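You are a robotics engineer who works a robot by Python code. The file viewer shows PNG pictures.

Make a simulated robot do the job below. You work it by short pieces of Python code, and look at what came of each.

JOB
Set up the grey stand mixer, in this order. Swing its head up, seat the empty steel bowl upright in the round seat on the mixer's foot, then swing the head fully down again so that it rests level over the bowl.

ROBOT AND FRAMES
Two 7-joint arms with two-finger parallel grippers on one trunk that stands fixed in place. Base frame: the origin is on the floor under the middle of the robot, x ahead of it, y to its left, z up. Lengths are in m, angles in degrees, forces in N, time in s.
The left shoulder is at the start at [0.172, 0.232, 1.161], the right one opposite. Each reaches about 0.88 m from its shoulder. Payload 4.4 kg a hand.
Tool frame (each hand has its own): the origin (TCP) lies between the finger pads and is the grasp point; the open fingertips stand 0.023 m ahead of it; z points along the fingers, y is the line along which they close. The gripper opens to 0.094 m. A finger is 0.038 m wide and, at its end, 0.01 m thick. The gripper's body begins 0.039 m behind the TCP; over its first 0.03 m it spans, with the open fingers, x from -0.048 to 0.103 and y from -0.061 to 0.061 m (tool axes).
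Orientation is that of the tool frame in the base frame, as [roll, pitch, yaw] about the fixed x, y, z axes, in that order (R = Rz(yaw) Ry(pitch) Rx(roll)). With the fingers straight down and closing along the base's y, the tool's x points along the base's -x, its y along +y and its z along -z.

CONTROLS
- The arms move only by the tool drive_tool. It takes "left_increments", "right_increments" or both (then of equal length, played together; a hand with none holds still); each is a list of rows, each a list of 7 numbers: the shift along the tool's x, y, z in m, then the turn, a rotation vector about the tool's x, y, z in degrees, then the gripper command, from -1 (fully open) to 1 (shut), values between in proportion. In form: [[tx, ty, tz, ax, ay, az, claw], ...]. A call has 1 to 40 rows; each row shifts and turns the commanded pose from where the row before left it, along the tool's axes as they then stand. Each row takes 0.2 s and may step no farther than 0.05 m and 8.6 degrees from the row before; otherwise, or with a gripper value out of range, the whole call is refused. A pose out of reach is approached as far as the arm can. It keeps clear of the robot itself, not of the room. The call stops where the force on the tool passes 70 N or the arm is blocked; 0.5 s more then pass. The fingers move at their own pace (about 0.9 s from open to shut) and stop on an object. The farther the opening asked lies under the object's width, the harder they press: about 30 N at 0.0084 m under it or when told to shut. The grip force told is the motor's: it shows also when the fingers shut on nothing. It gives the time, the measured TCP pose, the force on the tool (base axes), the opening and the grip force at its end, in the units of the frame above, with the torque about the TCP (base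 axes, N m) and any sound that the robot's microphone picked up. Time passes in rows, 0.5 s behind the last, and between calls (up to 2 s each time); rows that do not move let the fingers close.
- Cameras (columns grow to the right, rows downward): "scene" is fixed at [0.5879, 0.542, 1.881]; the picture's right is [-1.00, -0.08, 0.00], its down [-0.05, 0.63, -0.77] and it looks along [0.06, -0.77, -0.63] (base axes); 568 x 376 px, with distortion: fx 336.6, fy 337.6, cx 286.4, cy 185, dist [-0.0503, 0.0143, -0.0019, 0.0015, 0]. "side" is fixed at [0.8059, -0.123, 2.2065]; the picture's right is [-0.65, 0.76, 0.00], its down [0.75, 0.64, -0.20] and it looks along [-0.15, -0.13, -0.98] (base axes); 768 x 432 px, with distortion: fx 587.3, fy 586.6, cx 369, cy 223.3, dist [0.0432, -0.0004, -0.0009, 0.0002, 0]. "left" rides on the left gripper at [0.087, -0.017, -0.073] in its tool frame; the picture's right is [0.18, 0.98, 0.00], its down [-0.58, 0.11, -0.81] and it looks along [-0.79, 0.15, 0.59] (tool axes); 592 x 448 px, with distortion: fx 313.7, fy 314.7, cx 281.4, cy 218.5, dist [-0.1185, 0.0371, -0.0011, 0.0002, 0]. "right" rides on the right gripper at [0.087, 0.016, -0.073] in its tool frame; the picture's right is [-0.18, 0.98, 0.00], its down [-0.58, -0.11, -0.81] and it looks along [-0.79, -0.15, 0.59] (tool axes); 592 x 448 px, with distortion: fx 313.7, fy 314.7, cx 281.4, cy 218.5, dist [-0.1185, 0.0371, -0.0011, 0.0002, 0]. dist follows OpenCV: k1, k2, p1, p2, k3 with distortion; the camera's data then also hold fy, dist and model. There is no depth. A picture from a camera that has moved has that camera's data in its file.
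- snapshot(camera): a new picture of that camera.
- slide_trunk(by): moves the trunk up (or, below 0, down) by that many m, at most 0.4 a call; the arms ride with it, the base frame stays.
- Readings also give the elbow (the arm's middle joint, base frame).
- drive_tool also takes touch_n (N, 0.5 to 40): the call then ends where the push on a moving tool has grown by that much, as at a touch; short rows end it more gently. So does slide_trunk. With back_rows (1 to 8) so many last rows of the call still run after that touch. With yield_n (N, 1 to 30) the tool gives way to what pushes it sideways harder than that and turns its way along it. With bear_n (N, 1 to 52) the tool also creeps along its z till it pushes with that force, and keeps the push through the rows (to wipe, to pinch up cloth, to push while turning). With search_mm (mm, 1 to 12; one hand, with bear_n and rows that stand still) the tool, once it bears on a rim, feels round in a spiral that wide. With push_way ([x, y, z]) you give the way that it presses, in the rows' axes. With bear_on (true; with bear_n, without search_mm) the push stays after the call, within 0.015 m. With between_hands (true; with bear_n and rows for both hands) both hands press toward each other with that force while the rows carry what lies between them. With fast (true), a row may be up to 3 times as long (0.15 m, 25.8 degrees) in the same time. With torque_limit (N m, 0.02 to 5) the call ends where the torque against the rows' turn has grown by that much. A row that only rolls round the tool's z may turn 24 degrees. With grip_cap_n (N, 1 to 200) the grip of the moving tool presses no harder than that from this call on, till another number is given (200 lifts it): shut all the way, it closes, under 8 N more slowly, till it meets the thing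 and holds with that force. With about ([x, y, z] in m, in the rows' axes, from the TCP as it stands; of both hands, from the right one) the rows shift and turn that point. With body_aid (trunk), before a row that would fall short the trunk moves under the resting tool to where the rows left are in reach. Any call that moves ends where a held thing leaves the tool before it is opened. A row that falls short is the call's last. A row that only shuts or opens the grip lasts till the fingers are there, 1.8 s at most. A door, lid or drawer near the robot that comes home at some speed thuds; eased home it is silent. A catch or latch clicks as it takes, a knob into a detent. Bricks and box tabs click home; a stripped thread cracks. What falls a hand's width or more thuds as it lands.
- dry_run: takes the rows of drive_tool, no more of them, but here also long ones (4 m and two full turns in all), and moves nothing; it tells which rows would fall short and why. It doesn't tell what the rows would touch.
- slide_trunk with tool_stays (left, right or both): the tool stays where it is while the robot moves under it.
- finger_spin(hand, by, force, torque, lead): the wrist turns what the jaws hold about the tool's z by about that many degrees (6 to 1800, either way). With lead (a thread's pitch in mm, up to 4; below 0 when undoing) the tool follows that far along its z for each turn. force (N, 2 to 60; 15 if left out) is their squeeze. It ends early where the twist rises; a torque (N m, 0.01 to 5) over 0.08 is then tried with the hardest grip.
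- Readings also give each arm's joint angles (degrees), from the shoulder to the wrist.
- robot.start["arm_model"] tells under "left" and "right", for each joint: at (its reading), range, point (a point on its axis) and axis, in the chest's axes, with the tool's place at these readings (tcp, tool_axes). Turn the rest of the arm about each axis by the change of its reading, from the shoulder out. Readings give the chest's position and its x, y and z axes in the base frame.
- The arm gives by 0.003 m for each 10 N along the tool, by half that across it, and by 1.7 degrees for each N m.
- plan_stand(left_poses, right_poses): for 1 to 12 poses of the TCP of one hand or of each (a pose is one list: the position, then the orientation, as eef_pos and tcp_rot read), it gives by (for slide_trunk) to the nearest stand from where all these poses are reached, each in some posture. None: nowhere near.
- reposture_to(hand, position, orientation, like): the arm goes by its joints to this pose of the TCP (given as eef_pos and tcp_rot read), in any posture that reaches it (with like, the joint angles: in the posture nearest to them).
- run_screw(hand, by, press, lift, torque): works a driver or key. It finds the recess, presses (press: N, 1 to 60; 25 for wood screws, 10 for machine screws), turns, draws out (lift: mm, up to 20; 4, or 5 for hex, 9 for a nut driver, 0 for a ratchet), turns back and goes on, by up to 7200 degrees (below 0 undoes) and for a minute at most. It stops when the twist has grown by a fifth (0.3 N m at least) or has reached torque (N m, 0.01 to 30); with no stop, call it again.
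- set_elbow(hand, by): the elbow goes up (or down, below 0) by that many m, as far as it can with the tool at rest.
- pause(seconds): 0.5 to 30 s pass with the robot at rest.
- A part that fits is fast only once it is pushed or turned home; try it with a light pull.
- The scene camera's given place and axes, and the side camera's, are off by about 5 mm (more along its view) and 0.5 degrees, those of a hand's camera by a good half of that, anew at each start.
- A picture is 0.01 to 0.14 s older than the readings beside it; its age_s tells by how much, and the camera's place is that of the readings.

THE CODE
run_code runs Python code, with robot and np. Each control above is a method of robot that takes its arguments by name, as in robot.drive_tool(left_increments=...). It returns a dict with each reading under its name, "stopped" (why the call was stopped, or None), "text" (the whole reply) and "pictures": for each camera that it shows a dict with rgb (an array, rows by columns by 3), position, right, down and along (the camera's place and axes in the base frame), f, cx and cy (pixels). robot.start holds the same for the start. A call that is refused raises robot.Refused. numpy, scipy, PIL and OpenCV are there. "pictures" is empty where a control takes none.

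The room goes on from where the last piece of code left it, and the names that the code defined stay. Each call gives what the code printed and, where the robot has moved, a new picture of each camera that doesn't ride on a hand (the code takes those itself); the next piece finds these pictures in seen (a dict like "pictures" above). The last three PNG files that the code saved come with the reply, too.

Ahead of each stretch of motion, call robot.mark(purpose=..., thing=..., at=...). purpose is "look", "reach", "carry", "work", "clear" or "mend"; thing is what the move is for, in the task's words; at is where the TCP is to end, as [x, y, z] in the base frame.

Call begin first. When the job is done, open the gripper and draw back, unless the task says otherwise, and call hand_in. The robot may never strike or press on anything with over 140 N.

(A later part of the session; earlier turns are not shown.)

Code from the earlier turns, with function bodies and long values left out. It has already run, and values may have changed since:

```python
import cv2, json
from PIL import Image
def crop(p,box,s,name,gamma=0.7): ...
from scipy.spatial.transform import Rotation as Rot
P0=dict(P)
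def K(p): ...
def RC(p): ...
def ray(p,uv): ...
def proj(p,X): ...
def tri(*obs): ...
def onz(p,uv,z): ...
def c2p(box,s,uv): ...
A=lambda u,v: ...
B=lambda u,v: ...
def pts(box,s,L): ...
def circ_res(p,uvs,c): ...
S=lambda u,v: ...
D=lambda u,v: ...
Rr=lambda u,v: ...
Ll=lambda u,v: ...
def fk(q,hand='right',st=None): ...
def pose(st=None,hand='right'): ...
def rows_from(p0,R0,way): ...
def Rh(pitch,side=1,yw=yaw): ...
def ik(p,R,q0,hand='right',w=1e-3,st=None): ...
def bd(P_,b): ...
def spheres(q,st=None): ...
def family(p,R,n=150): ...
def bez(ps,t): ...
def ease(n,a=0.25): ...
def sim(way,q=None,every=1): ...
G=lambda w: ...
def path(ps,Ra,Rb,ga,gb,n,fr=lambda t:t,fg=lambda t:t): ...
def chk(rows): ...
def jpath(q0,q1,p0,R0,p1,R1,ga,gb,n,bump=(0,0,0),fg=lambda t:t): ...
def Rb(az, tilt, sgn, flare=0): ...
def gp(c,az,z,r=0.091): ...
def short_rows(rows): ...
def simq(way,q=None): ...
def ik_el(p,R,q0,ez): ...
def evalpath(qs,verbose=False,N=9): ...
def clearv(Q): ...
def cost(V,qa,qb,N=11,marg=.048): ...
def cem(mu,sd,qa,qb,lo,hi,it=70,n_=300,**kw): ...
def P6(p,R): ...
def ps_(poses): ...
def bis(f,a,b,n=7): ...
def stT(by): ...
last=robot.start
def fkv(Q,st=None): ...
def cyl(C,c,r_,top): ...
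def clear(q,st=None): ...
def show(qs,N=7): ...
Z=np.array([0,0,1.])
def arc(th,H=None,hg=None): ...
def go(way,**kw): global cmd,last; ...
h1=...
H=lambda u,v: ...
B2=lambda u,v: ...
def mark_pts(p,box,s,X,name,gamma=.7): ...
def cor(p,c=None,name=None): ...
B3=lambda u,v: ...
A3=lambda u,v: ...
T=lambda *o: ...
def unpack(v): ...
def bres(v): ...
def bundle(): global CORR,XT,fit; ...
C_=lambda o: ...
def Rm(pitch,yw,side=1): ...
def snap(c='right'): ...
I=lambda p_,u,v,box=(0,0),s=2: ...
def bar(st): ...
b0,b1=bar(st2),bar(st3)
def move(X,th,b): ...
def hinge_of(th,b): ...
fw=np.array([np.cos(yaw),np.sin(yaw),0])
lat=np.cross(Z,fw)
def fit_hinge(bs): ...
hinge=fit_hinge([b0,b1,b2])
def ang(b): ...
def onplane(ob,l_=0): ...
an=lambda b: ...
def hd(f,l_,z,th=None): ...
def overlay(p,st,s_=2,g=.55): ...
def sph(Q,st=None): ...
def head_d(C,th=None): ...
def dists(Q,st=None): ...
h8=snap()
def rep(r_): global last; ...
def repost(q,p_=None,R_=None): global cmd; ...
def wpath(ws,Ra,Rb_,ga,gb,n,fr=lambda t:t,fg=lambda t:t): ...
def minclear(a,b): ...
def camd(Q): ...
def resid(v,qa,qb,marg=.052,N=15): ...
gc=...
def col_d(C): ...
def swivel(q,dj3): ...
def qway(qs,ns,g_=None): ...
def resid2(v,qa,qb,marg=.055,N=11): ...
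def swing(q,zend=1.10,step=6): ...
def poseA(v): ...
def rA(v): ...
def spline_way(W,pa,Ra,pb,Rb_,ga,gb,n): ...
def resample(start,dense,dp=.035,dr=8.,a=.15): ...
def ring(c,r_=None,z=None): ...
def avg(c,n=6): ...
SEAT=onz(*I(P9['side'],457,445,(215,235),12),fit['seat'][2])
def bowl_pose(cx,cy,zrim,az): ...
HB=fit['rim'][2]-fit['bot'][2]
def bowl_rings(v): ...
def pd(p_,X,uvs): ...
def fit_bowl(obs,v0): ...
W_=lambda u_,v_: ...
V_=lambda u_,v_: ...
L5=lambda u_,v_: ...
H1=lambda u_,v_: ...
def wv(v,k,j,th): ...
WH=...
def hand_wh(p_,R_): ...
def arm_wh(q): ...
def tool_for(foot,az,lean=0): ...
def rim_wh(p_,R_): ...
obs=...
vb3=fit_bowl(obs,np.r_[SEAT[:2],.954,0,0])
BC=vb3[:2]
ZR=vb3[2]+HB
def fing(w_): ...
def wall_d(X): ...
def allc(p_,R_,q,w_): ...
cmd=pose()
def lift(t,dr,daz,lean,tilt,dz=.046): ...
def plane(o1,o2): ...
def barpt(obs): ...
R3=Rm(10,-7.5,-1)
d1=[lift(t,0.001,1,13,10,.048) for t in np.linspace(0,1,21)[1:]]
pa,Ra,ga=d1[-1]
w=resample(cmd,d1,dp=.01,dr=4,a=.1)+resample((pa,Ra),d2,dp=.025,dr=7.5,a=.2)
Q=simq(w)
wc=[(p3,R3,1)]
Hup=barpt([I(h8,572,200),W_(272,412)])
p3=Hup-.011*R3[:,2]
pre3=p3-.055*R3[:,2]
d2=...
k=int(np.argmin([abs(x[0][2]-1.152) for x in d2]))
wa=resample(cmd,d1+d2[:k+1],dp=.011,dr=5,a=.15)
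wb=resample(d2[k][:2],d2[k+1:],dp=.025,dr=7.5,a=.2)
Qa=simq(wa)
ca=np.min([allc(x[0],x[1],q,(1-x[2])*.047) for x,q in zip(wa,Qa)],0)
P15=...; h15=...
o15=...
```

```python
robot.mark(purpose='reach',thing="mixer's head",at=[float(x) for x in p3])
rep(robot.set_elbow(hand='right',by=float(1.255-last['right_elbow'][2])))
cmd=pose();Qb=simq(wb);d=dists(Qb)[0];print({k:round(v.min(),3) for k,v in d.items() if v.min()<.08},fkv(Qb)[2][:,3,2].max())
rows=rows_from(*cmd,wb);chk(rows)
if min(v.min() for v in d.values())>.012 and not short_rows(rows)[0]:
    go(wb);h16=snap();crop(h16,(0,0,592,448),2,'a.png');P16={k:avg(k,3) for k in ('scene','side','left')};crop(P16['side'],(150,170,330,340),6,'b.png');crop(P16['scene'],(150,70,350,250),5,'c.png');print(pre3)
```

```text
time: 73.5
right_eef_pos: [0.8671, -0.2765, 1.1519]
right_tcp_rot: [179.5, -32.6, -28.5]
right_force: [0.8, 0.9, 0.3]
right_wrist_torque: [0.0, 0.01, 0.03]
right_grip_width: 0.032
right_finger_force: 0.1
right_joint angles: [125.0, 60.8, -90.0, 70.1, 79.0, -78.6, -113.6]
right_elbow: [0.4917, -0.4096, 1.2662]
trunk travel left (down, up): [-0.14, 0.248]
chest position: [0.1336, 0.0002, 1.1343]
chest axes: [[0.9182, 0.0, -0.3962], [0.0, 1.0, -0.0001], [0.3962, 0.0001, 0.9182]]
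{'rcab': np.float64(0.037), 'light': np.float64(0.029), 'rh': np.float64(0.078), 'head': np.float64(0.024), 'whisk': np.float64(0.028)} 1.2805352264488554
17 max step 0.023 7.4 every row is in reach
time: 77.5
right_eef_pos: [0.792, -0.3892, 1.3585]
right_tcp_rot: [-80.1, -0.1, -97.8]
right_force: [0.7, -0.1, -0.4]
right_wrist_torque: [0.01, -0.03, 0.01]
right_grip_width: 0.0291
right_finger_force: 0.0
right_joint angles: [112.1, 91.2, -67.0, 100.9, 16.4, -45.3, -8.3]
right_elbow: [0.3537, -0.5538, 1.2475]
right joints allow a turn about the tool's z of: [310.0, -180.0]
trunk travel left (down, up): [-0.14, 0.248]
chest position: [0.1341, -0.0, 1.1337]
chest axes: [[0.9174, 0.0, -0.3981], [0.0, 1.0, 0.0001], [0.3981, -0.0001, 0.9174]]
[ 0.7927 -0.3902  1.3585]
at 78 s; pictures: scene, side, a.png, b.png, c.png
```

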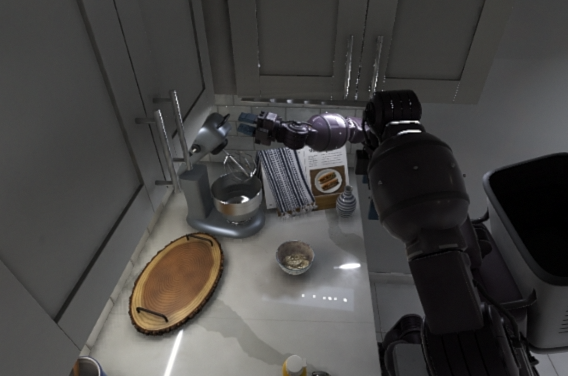

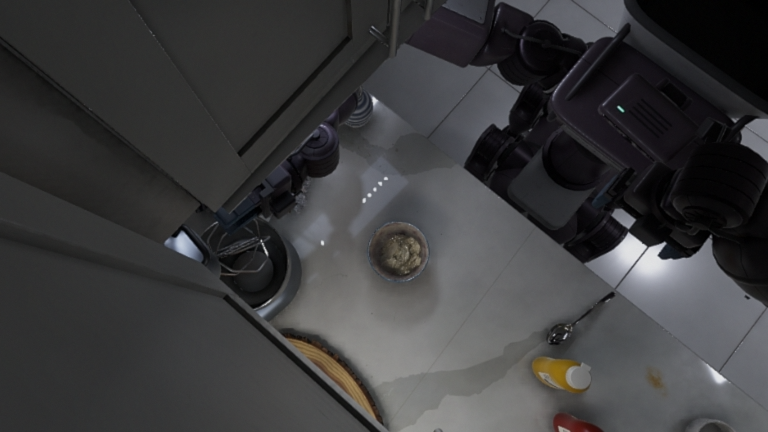

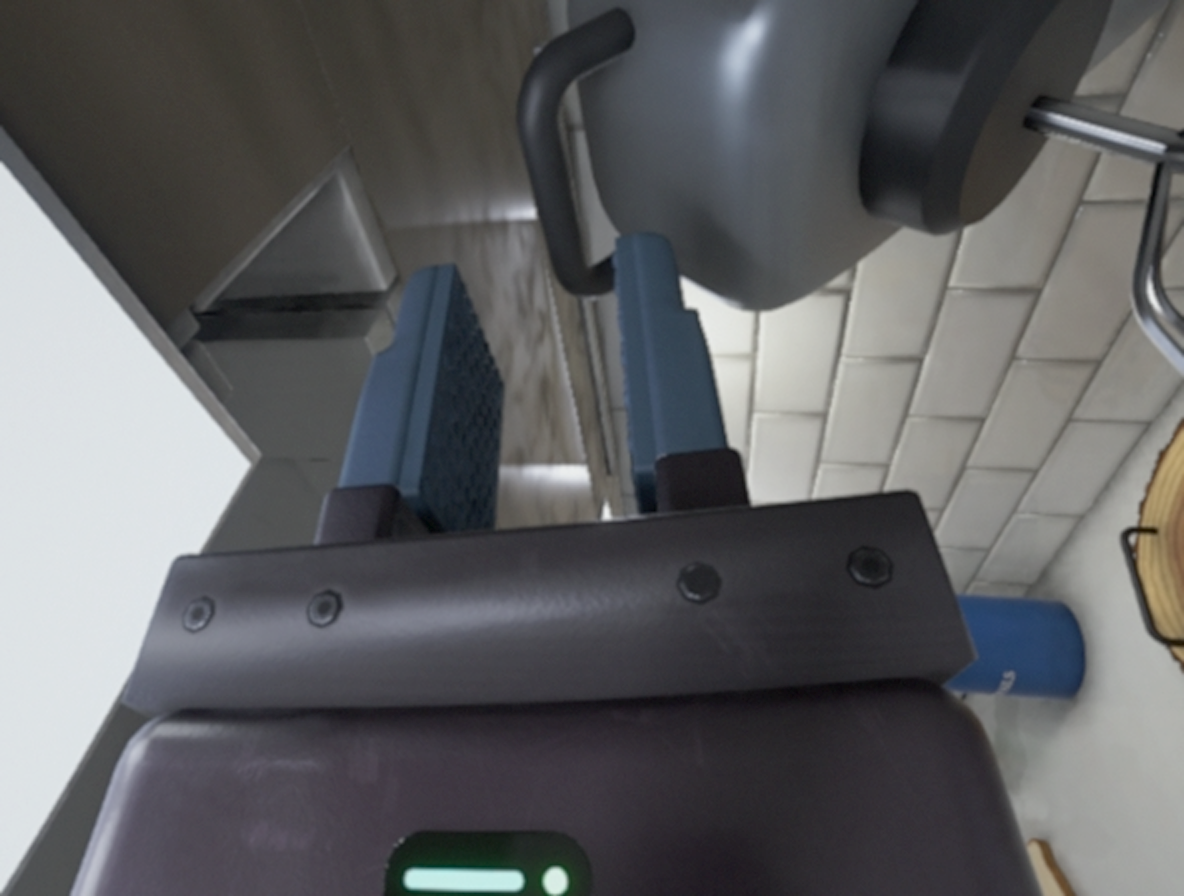

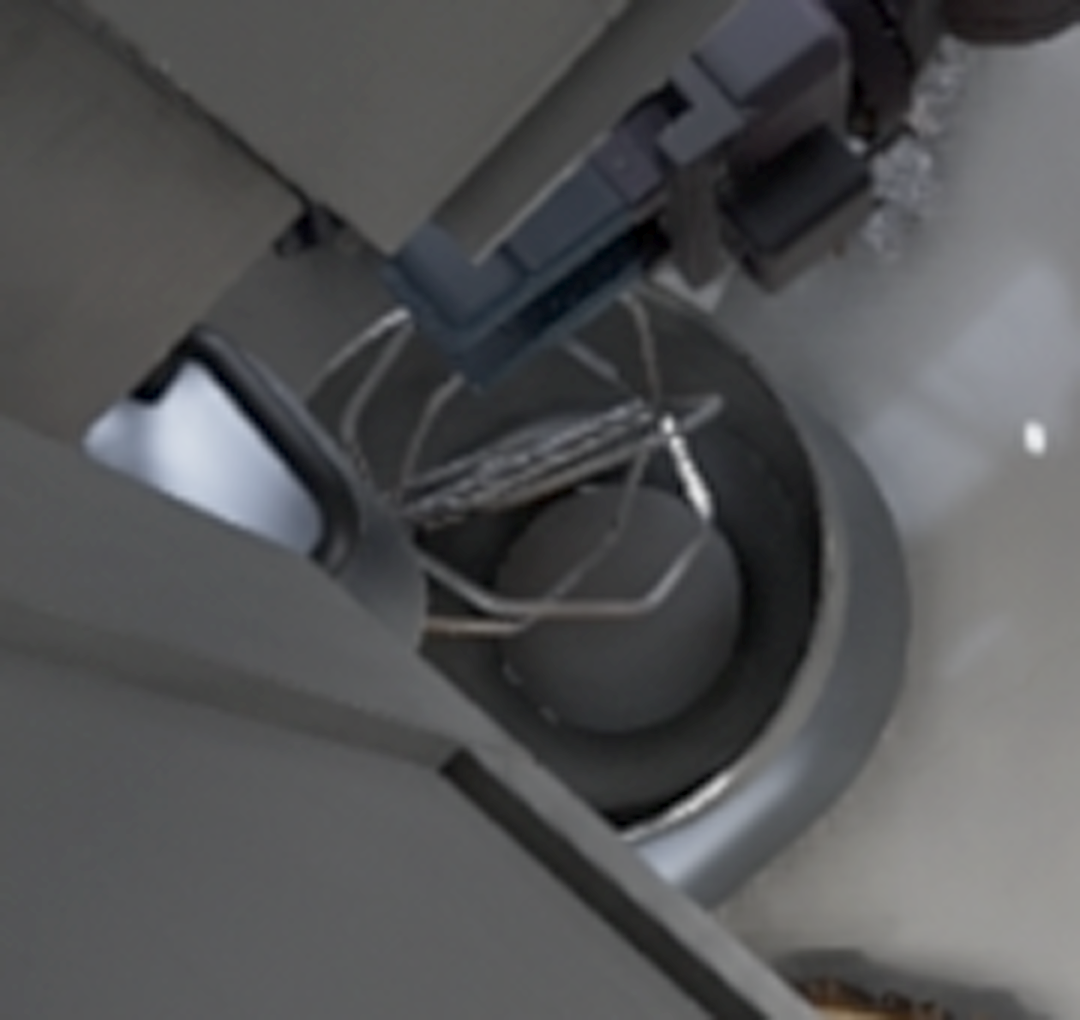

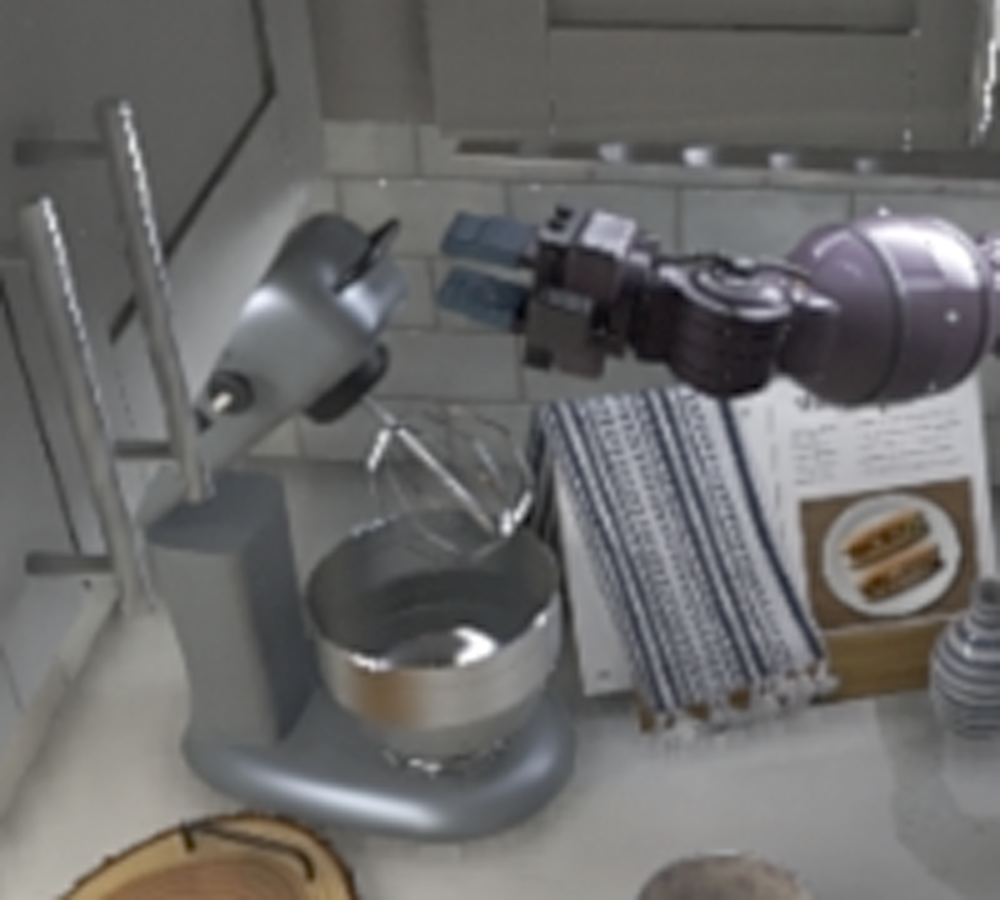

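```python
Hn=barpt([I(h8,572,200),W_(272,412),I(h16,552,185)]);rr=tri(I(h8,520,320),I(h16,620,32));print(Hn,rr,(rr[0]-b0)@lat)
sh_=tri(I(h8,170,280),I(h16,1040,114));print('shaft',sh_,(sh_[0]-b0)@lat)
Hup=Hn;p3=Hup-.010*R3[:,2]
w=path([cmd[0],p3],R3,R3,G(.03),G(.02),7,fg=lambda t:t*2)+[(p3,R3,1)]
if np.linalg.norm(Hn-[.8572,-.3987,1.37])<.003:
    go(w,grip_cap_n=20);h17=snap();st17=last;crop(h17,(0,0,592,448),2,'a.png');crop(snap('side'),(150,170,330,340),6,'b.png')
```

```text
[ 0.8574 -0.3987  1.3693] (array([ 0.8724, -0.4339,  1.3511]), [array([-0.4, -0. ]), array([-0.5, -0. ])]) -0.03287156756674053
shaft (array([ 0.8876, -0.4044,  1.2502]), [array([-0.5,  0.1]), array([-0.6, -0.1])]) -0.0016289295704396275
time: 80.6
right_eef_pos: [0.8465, -0.3975, 1.3673]
right_tcp_rot: [-79.8, 0.9, -97.5]
right_force: [0.4, 0.5, -0.4]
right_wrist_torque: [0.79, -0.01, -0.01]
right_grip_width: 0.0099
right_finger_force: 18.2
right_joint angles: [112.6, 83.9, -66.6, 88.1, 16.3, -39.7, -11.1]
right_elbow: [0.3916, -0.5309, 1.2392]
right joints allow a turn about the tool's z of: [310.0, -210.0]
trunk travel left (down, up): [-0.14, 0.248]
chest position: [0.1341, 0.0001, 1.1337]
chest axes: [[0.9174, 0.0, -0.3981], [0.0, 1.0, 0.0], [0.3981, 0.0, 0.9174]]
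at 81 s; pictures: scene, side, a.png, b.png
```

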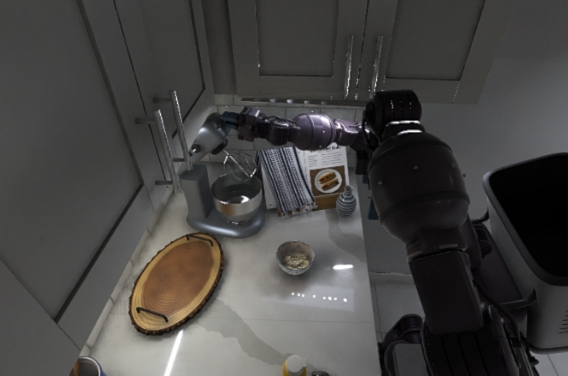

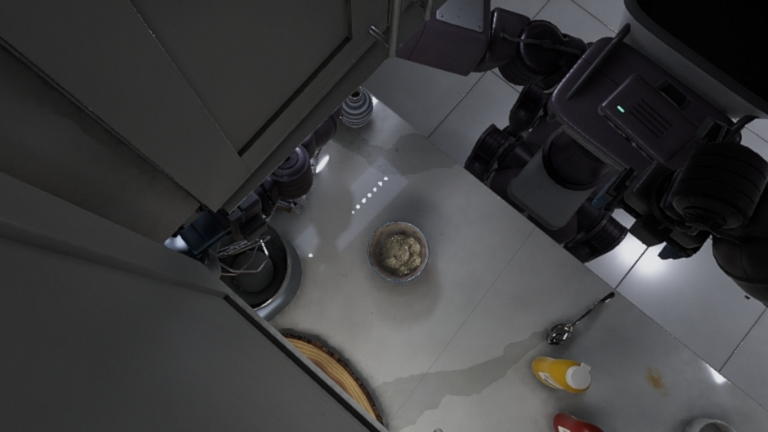

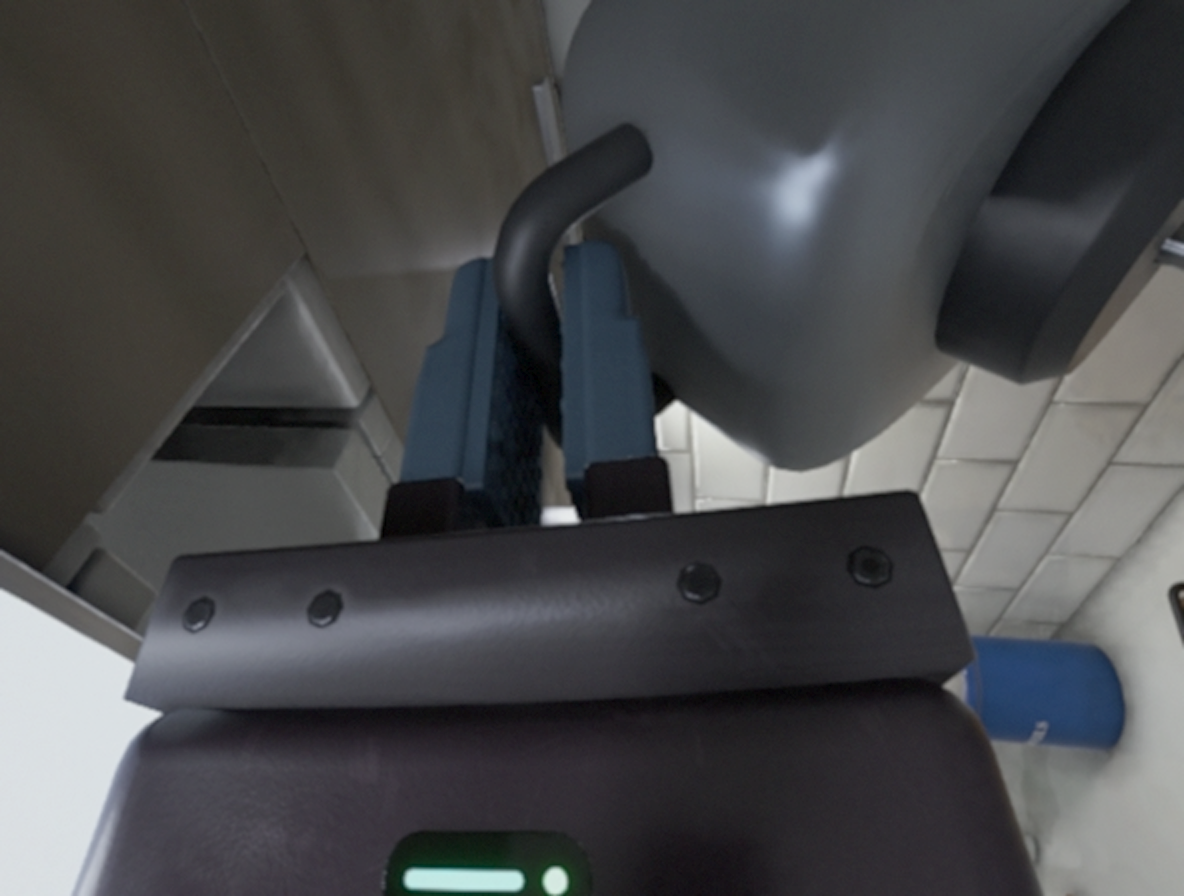

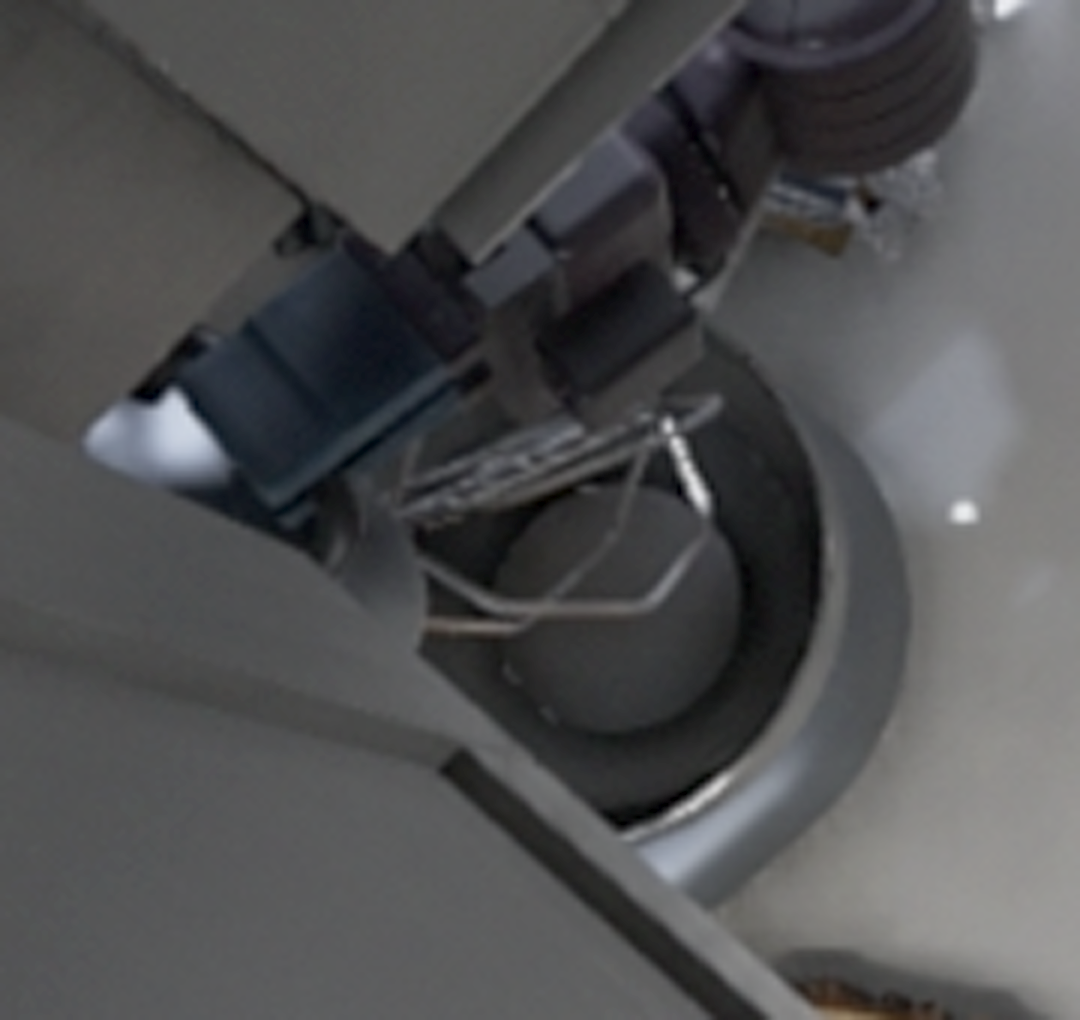

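```python
bD=np.array([.7565,-.3855,1.178]);TH0=42.3
Rr_=Rot.from_rotvec(np.radians(TH0)*lat).as_matrix();hg=bD+np.linalg.lstsq(np.eye(3)-Rr_,Hup-bD,rcond=1e-6)[0];print(hg,hinge)
print('whisk-rim',min(np.hypot(np.linalg.norm(X[:,:2]-BC,axis=1)-.091,X[:,2]-ZR).min() for X in [hg+Rot.from_rotvec(-np.radians(t)*lat).apply(WH-hg) for t in np.arange(0,42,1.)]))
def down(t):
    s_=np.clip(1-t/TH0,0,1);R_=Rot.from_rotvec(np.radians(1.8)*min(1,s_*6)*fw).as_matrix()@Rm(10-14*s_,-7.5,-1)
    return arc(t,bD,hg)-(.010-.002*s_)*R_[:,2],R_,1
w=[down(TH0-(TH0-3.5)*t) for t in ease(22,.2)]
Q=simq(w+[down(-1)]);d=dists(Q)[0];print({k:round(v.min(),3) for k,v in d.items() if v.min()<.1 and k not in('head','whisk')})
rows=rows_from(*cmd,w);chk(rows)
robot.mark(purpose='work',thing="mixer's head",at=[float(x) for x in down(0)[0]])
if not short_rows(rows)[0] and d['book'].min()>.03:
    go(w,yield_n=5);print(w[-1][0]);h18=snap();crop(h18,(0,0,592,448),2,'a.png');crop(snap('side'),(170,150,350,330),5,'b.png');crop(snap('scene'),(150,100,330,260),5,'c.png')
```

```text
[ 1.0521 -0.4244  1.1422] [ 1.056  -0.4249  1.1328]
whisk-rim 0.012952576123710674
{'rcab': np.float64(0.03), 'light': np.float64(0.022), 'bcab': np.float64(0.047), 'book': np.float64(0.093), 'vase': np.float64(0.099)}
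22 max step 0.011 0.9 every row is in reach
time: 85.4
right_eef_pos: [0.7484, -0.3846, 1.193]
right_tcp_rot: [-93.6, 0.0, -95.2]
right_force: [-4.7, 1.2, -1.9]
right_wrist_torque: [0.6, -0.06, 0.24]
right_grip_width: 0.0099
right_finger_force: 18.6
right_joint angles: [96.0, 98.0, -67.3, 116.7, 13.7, -47.6, 1.8]
right_elbow: [0.3104, -0.5796, 1.2188]
right joints allow a turn about the tool's z of: [300.0, -180.0]
trunk travel left (down, up): [-0.14, 0.248]
chest position: [0.1342, 0.0007, 1.1325]
chest axes: [[0.9171, 0.0001, -0.3986], [0.0, 1.0, 0.0002], [0.3986, -0.0002, 0.9171]]
[ 0.7511 -0.3848  1.1965]
at 85 s; pictures: scene, side, a.png, b.png, c.png
```

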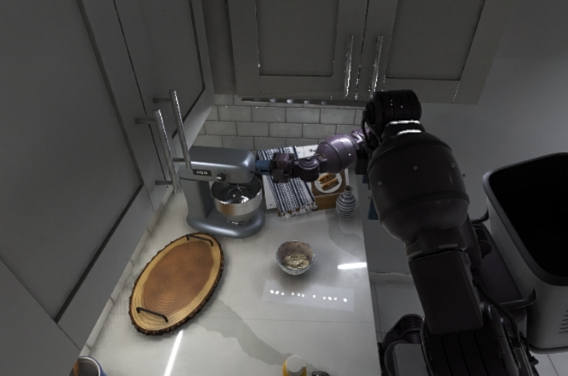

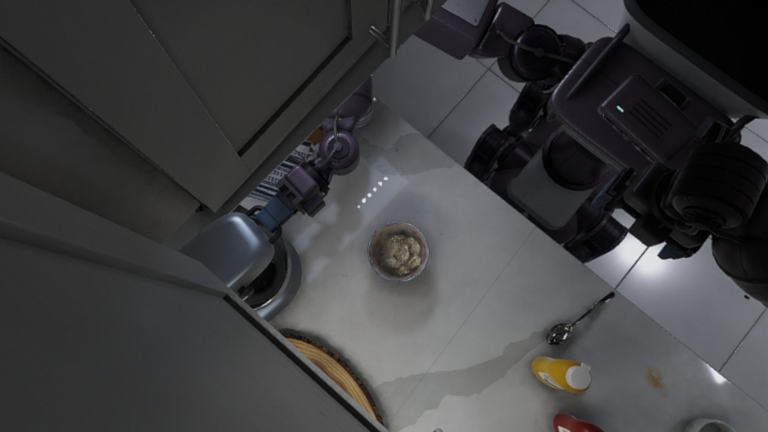

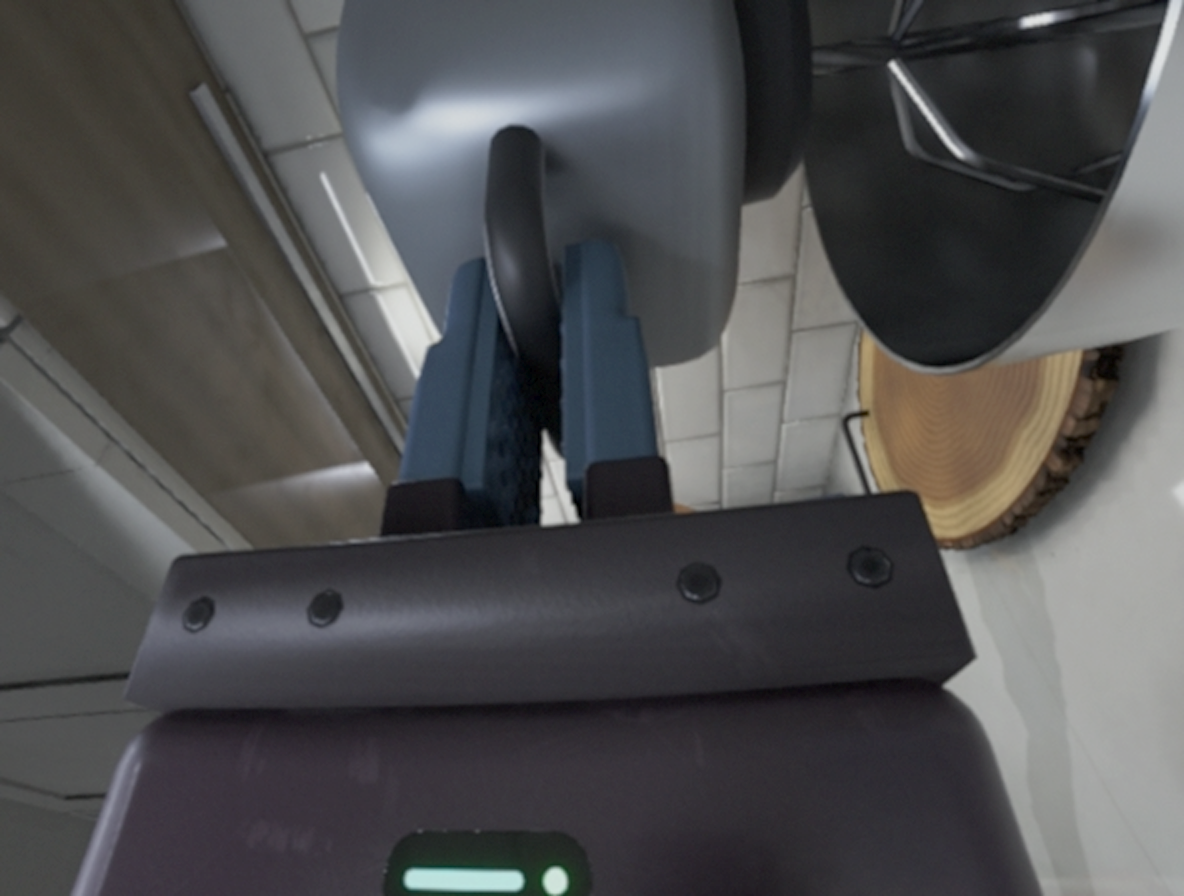

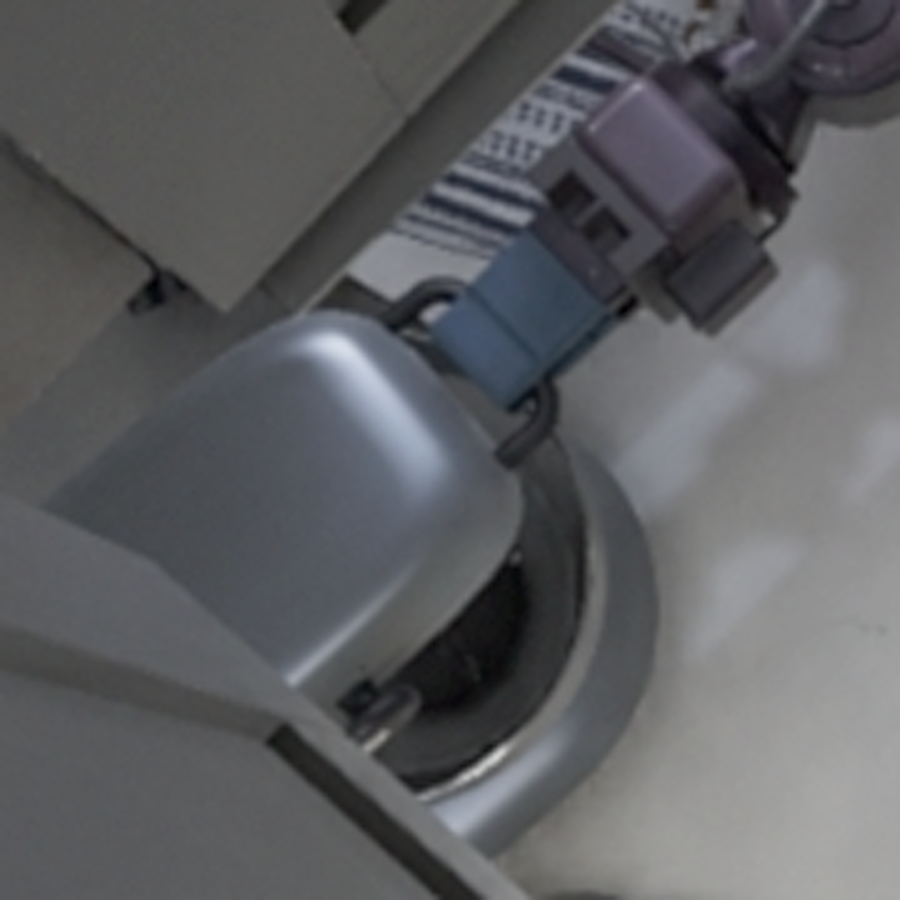

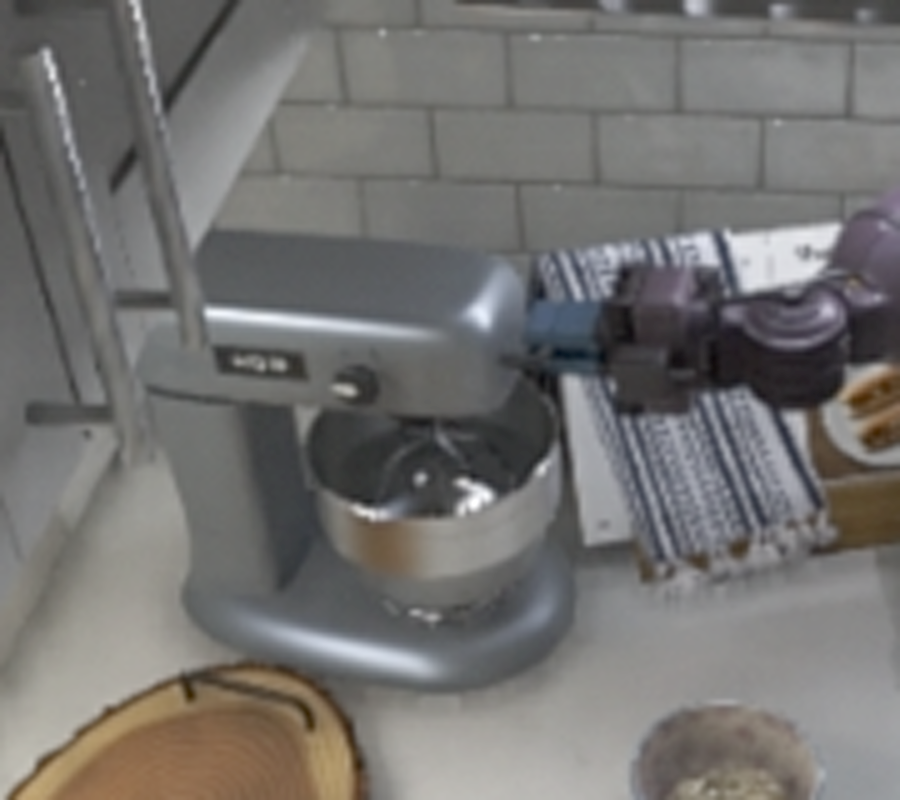

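```python
cmd=pose();pc,Rc=cmd
w=[(pc-d*(Z+.17*fw),Rc,1) for d in np.cumsum([.003]*3+[.002]*2+[.0012]*6)]
go(w,touch_n=8);print(pose()[0]+.01*pose()[1][:,2])
P19={k:avg(k,4) for k in ('scene','side')}
def pair(a,b,box,s,name):
    ims=[(255*(cv2.resize(x['rgb'][box[1]:box[3],box[0]:box[2]],None,fx=s,fy=s,interpolation=cv2.INTER_CUBIC)/255.)**.7).astype(np.uint8) for x in (a,b)];Image.fromarray(np.hstack(ims)).save(name)
pair(P0['scene'],P19['scene'],(170,135,275,245),7,'a.png')
```

```text
time: 88.0
right_eef_pos: [0.7462, -0.3841, 1.1781]
right_tcp_rot: [-93.1, -0.2, -95.4]
right_force: [-0.7, 0.7, 4.2]
right_wrist_torque: [0.57, -0.09, 0.18]
right_grip_width: 0.0099
right_finger_force: 17.9
right_joint angles: [93.7, 97.8, -67.2, 117.4, 10.0, -48.1, 4.7]
right_elbow: [0.3134, -0.5817, 1.2132]
right joints allow a turn about the tool's z of: [300.0, -180.0]
trunk travel left (down, up): [-0.14, 0.248]
chest position: [0.1319, -0.0011, 1.1324]
chest axes: [[0.9178, -0.0001, -0.397], [0.0, 1.0, -0.0001], [0.397, 0.0001, 0.9178]]
heard: click
[ 0.7561 -0.385   1.1776]
at 88 s; pictures: scene, side, a.png
```

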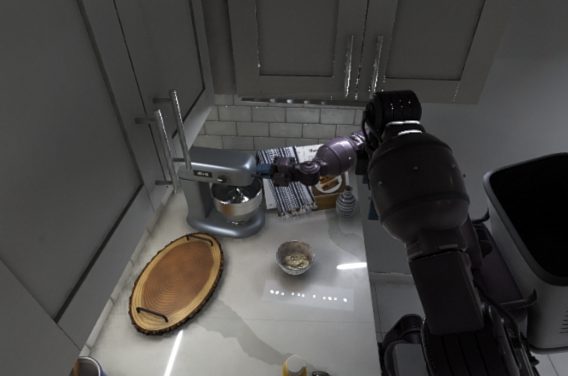

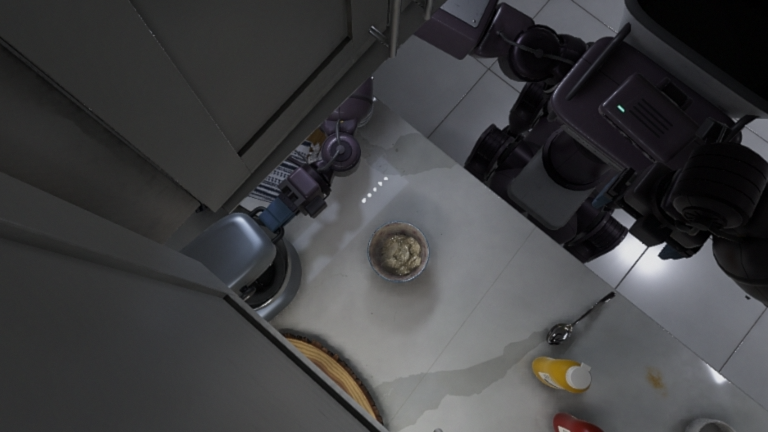

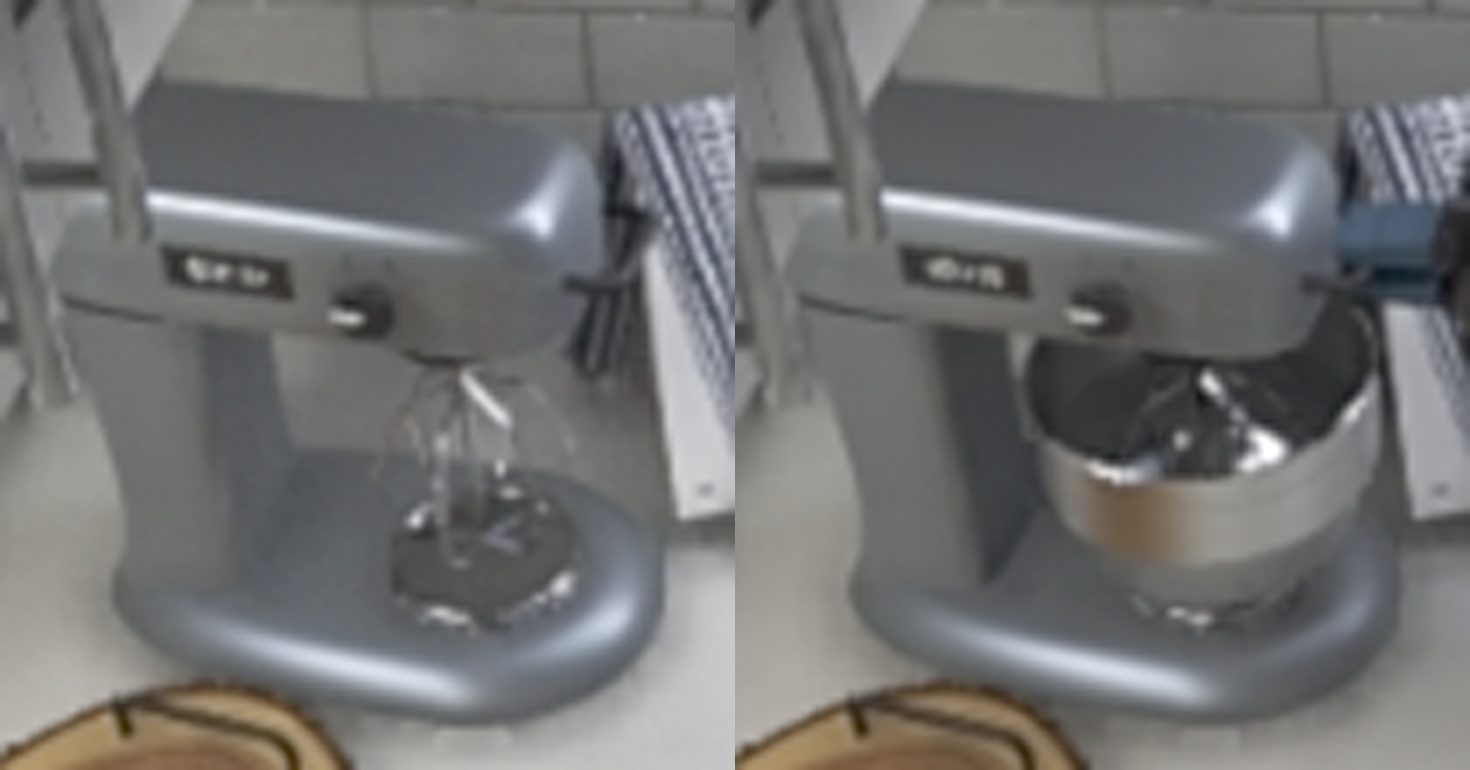

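```python
pc,Rc=cmd;pe=pc-.10*Rc[:,2]+np.array([0,0,.02]);Re=Rot.from_rotvec(np.radians(10)*lat).as_matrix()@Rc
w=[(pc,Rc,G(.035))]+path([pc,pc-.05*Rc[:,2],pe],Rc,Re,G(.035),-1,8)
Q=simq(w);d=dists(Q)[0];print(np.round(Q[-1]),{k:round(v.min(),3) for k,v in d.items() if v.min()<.1 and k not in('head','whisk')})
rows=rows_from(*cmd,w);chk(rows)
if not short_rows(rows)[0]:
    robot.mark(purpose='clear',thing="mixer's head",at=[float(x) for x in pe])
    go(w,grip_cap_n=200)
    PF={k:avg(k,4) for k in ('scene','side','left')}
    pair(P0['scene'],PF['scene'],(170,135,275,245),7,'a.png');pair(P0['side'],PF['side'],(170,190,320,340),5,'b.png');pair(P0['left'],PF['left'],(0,0,180,280),4,'c.png')
```

```text
[ 99. 111. -65. 133.  33. -52.  -5.] {'book': np.float64(0.091), 'vase': np.float64(0.095)}
9 max step 0.016 1.5 every row is in reach
time: 91.7
right_eef_pos: [0.6479, -0.3746, 1.2015]
right_tcp_rot: [-103.3, -0.9, -95.4]
right_force: [0.1, 1.0, 0.5]
right_wrist_torque: [-0.01, -0.01, 0.02]
right_grip_width: 0.094
right_finger_force: 0.1
right_joint angles: [97.4, 110.7, -63.3, 132.7, 33.4, -52.8, -6.4]
right_elbow: [0.2346, -0.5931, 1.2502]
right joints allow a turn about the tool's z of: [170.0, -160.0]
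trunk travel left (down, up): [-0.139, 0.249]
chest position: [0.1324, -0.0012, 1.1321]
chest axes: [[0.9173, 0.0, -0.3982], [0.0, 1.0, 0.0], [0.3982, 0.0, 0.9173]]
at 92 s; pictures: scene, side, a.png, b.png, c.png
```

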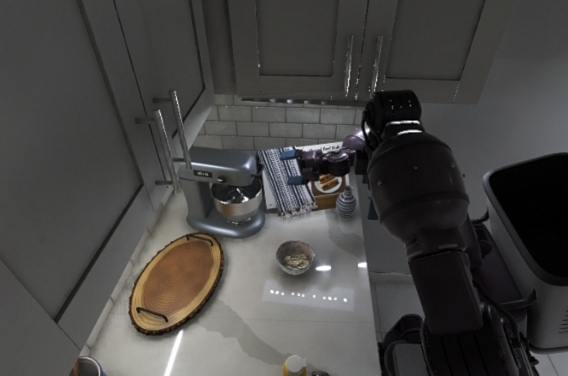

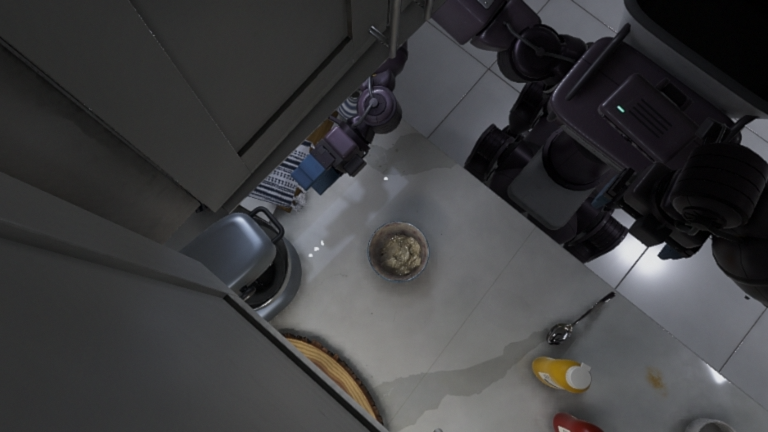

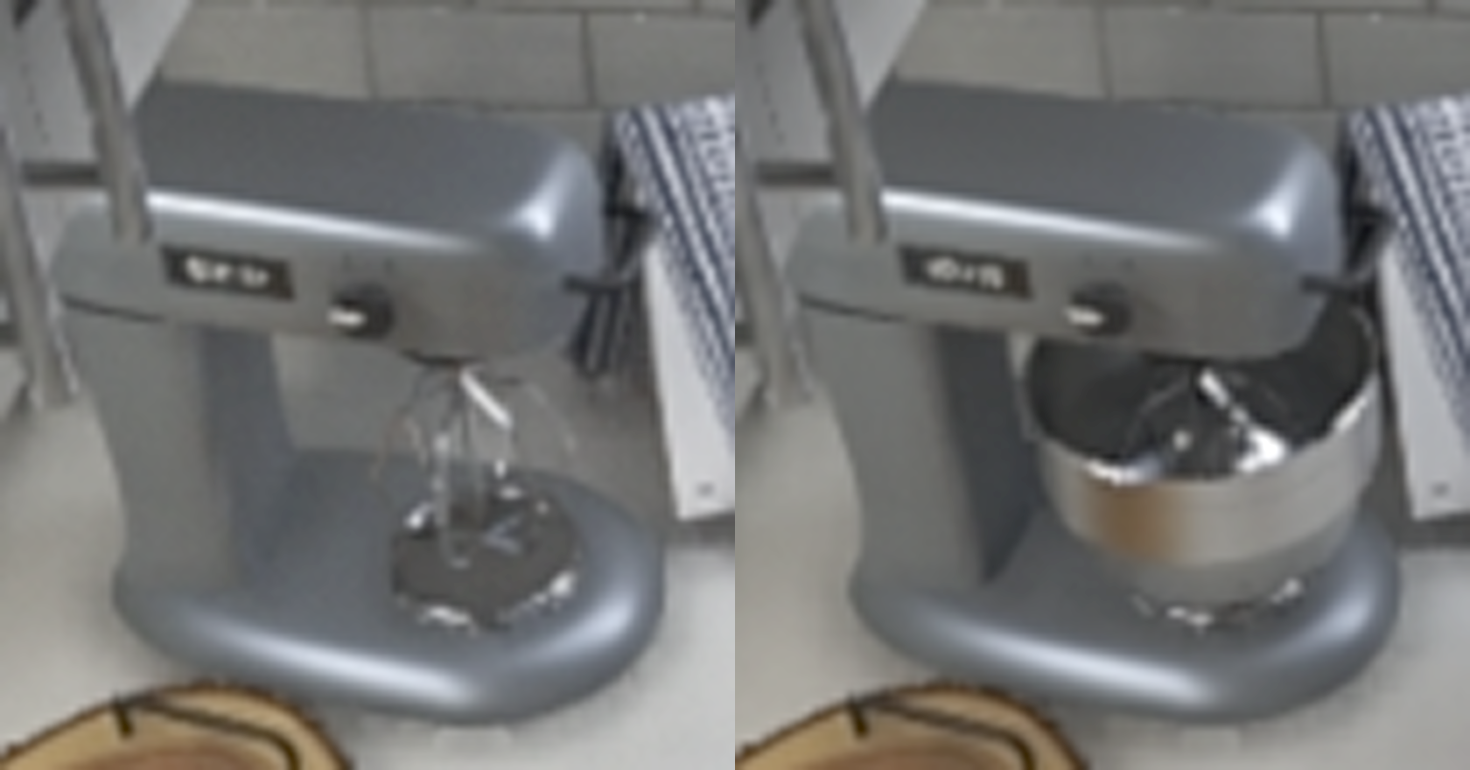

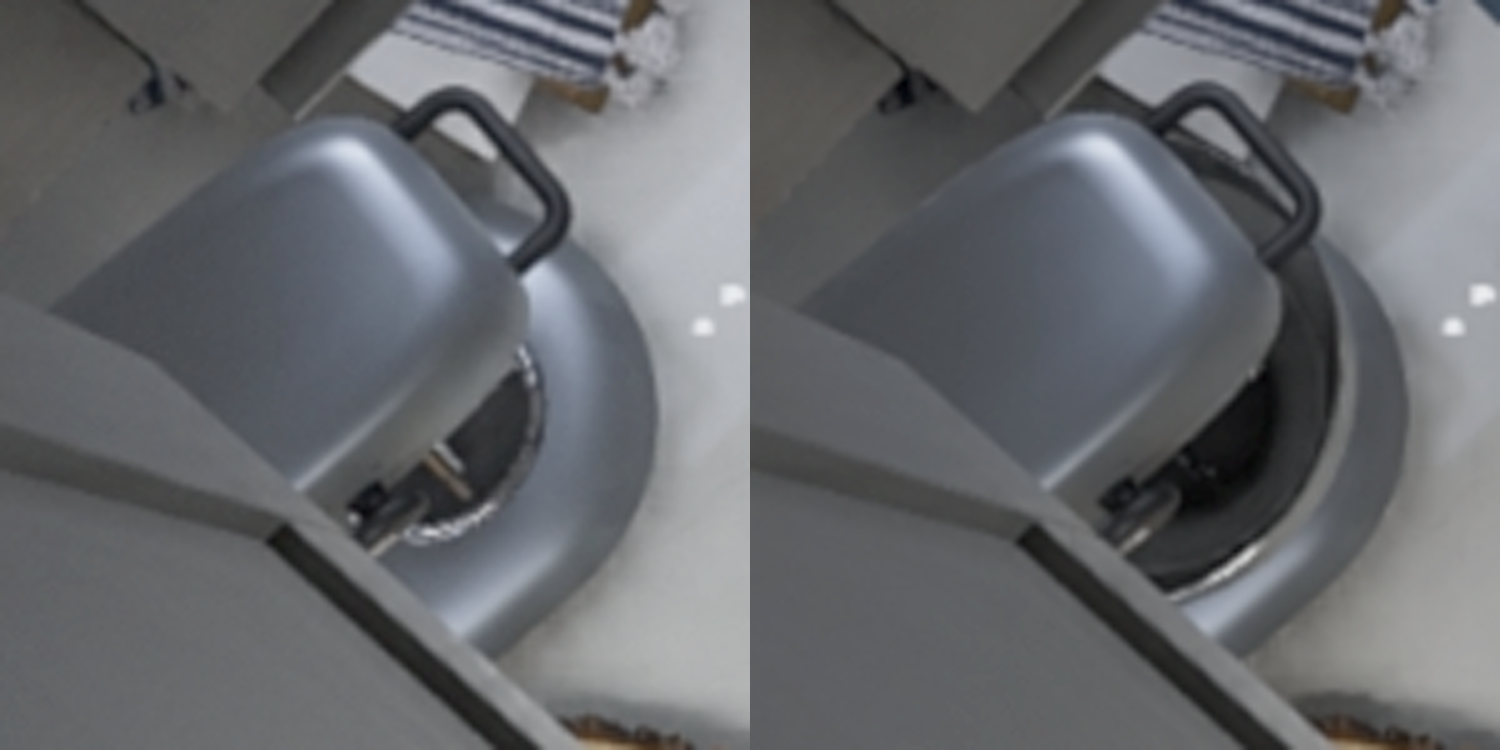

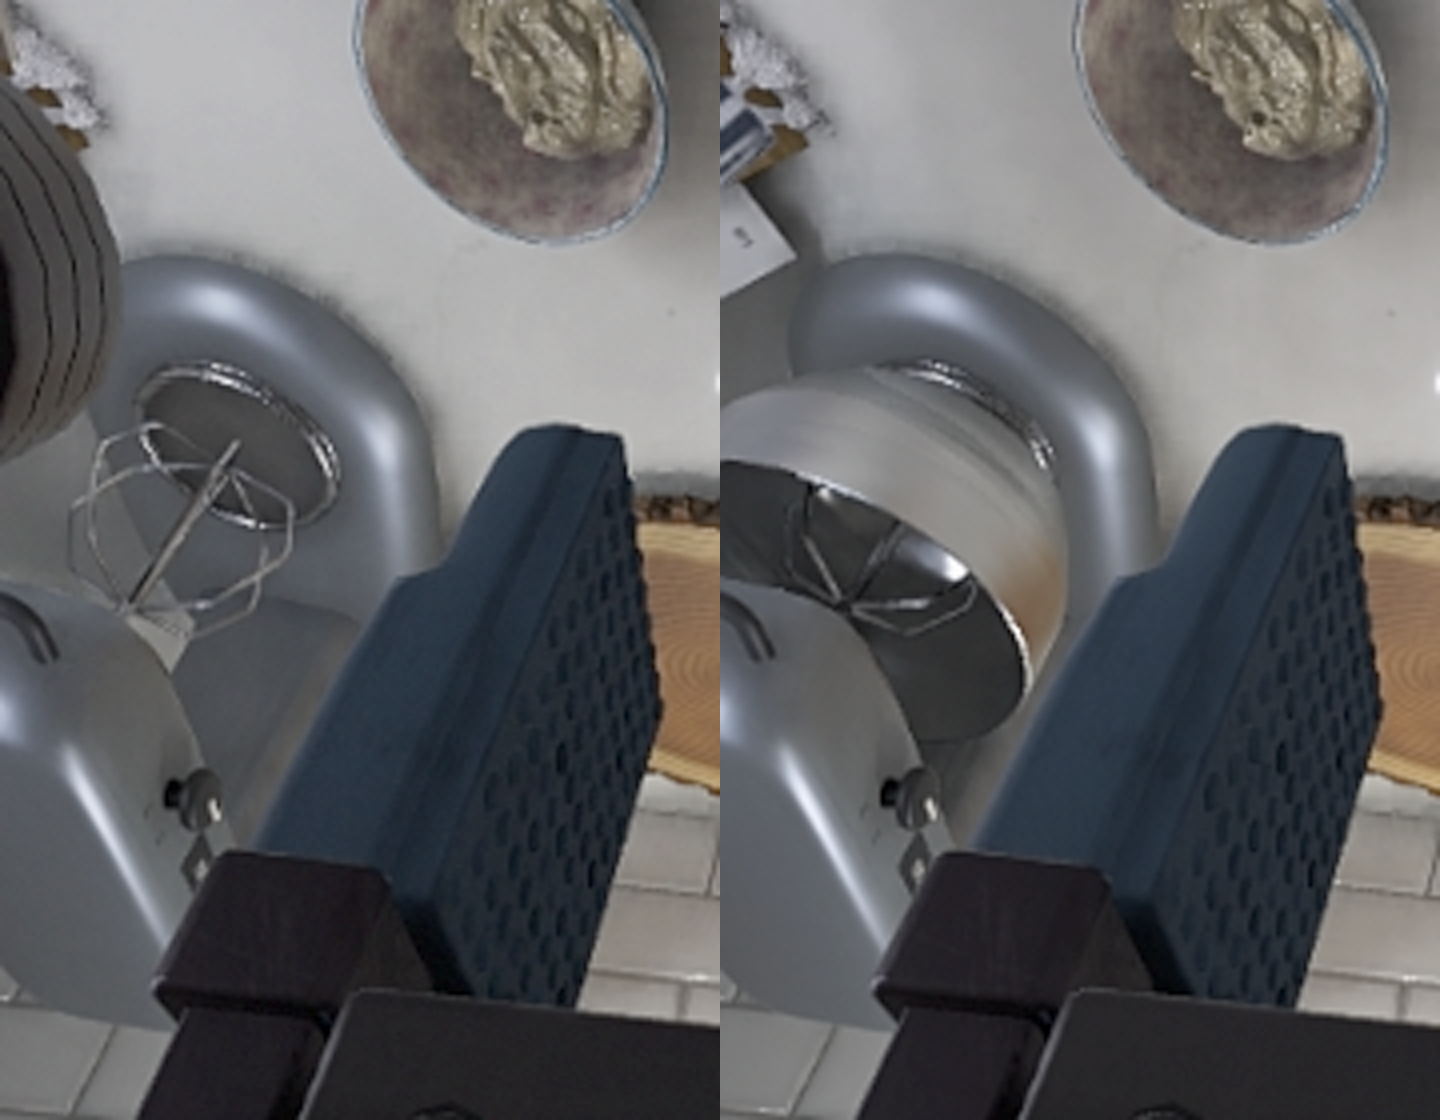

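Request:
hand_in()

```text
Handed in.
```

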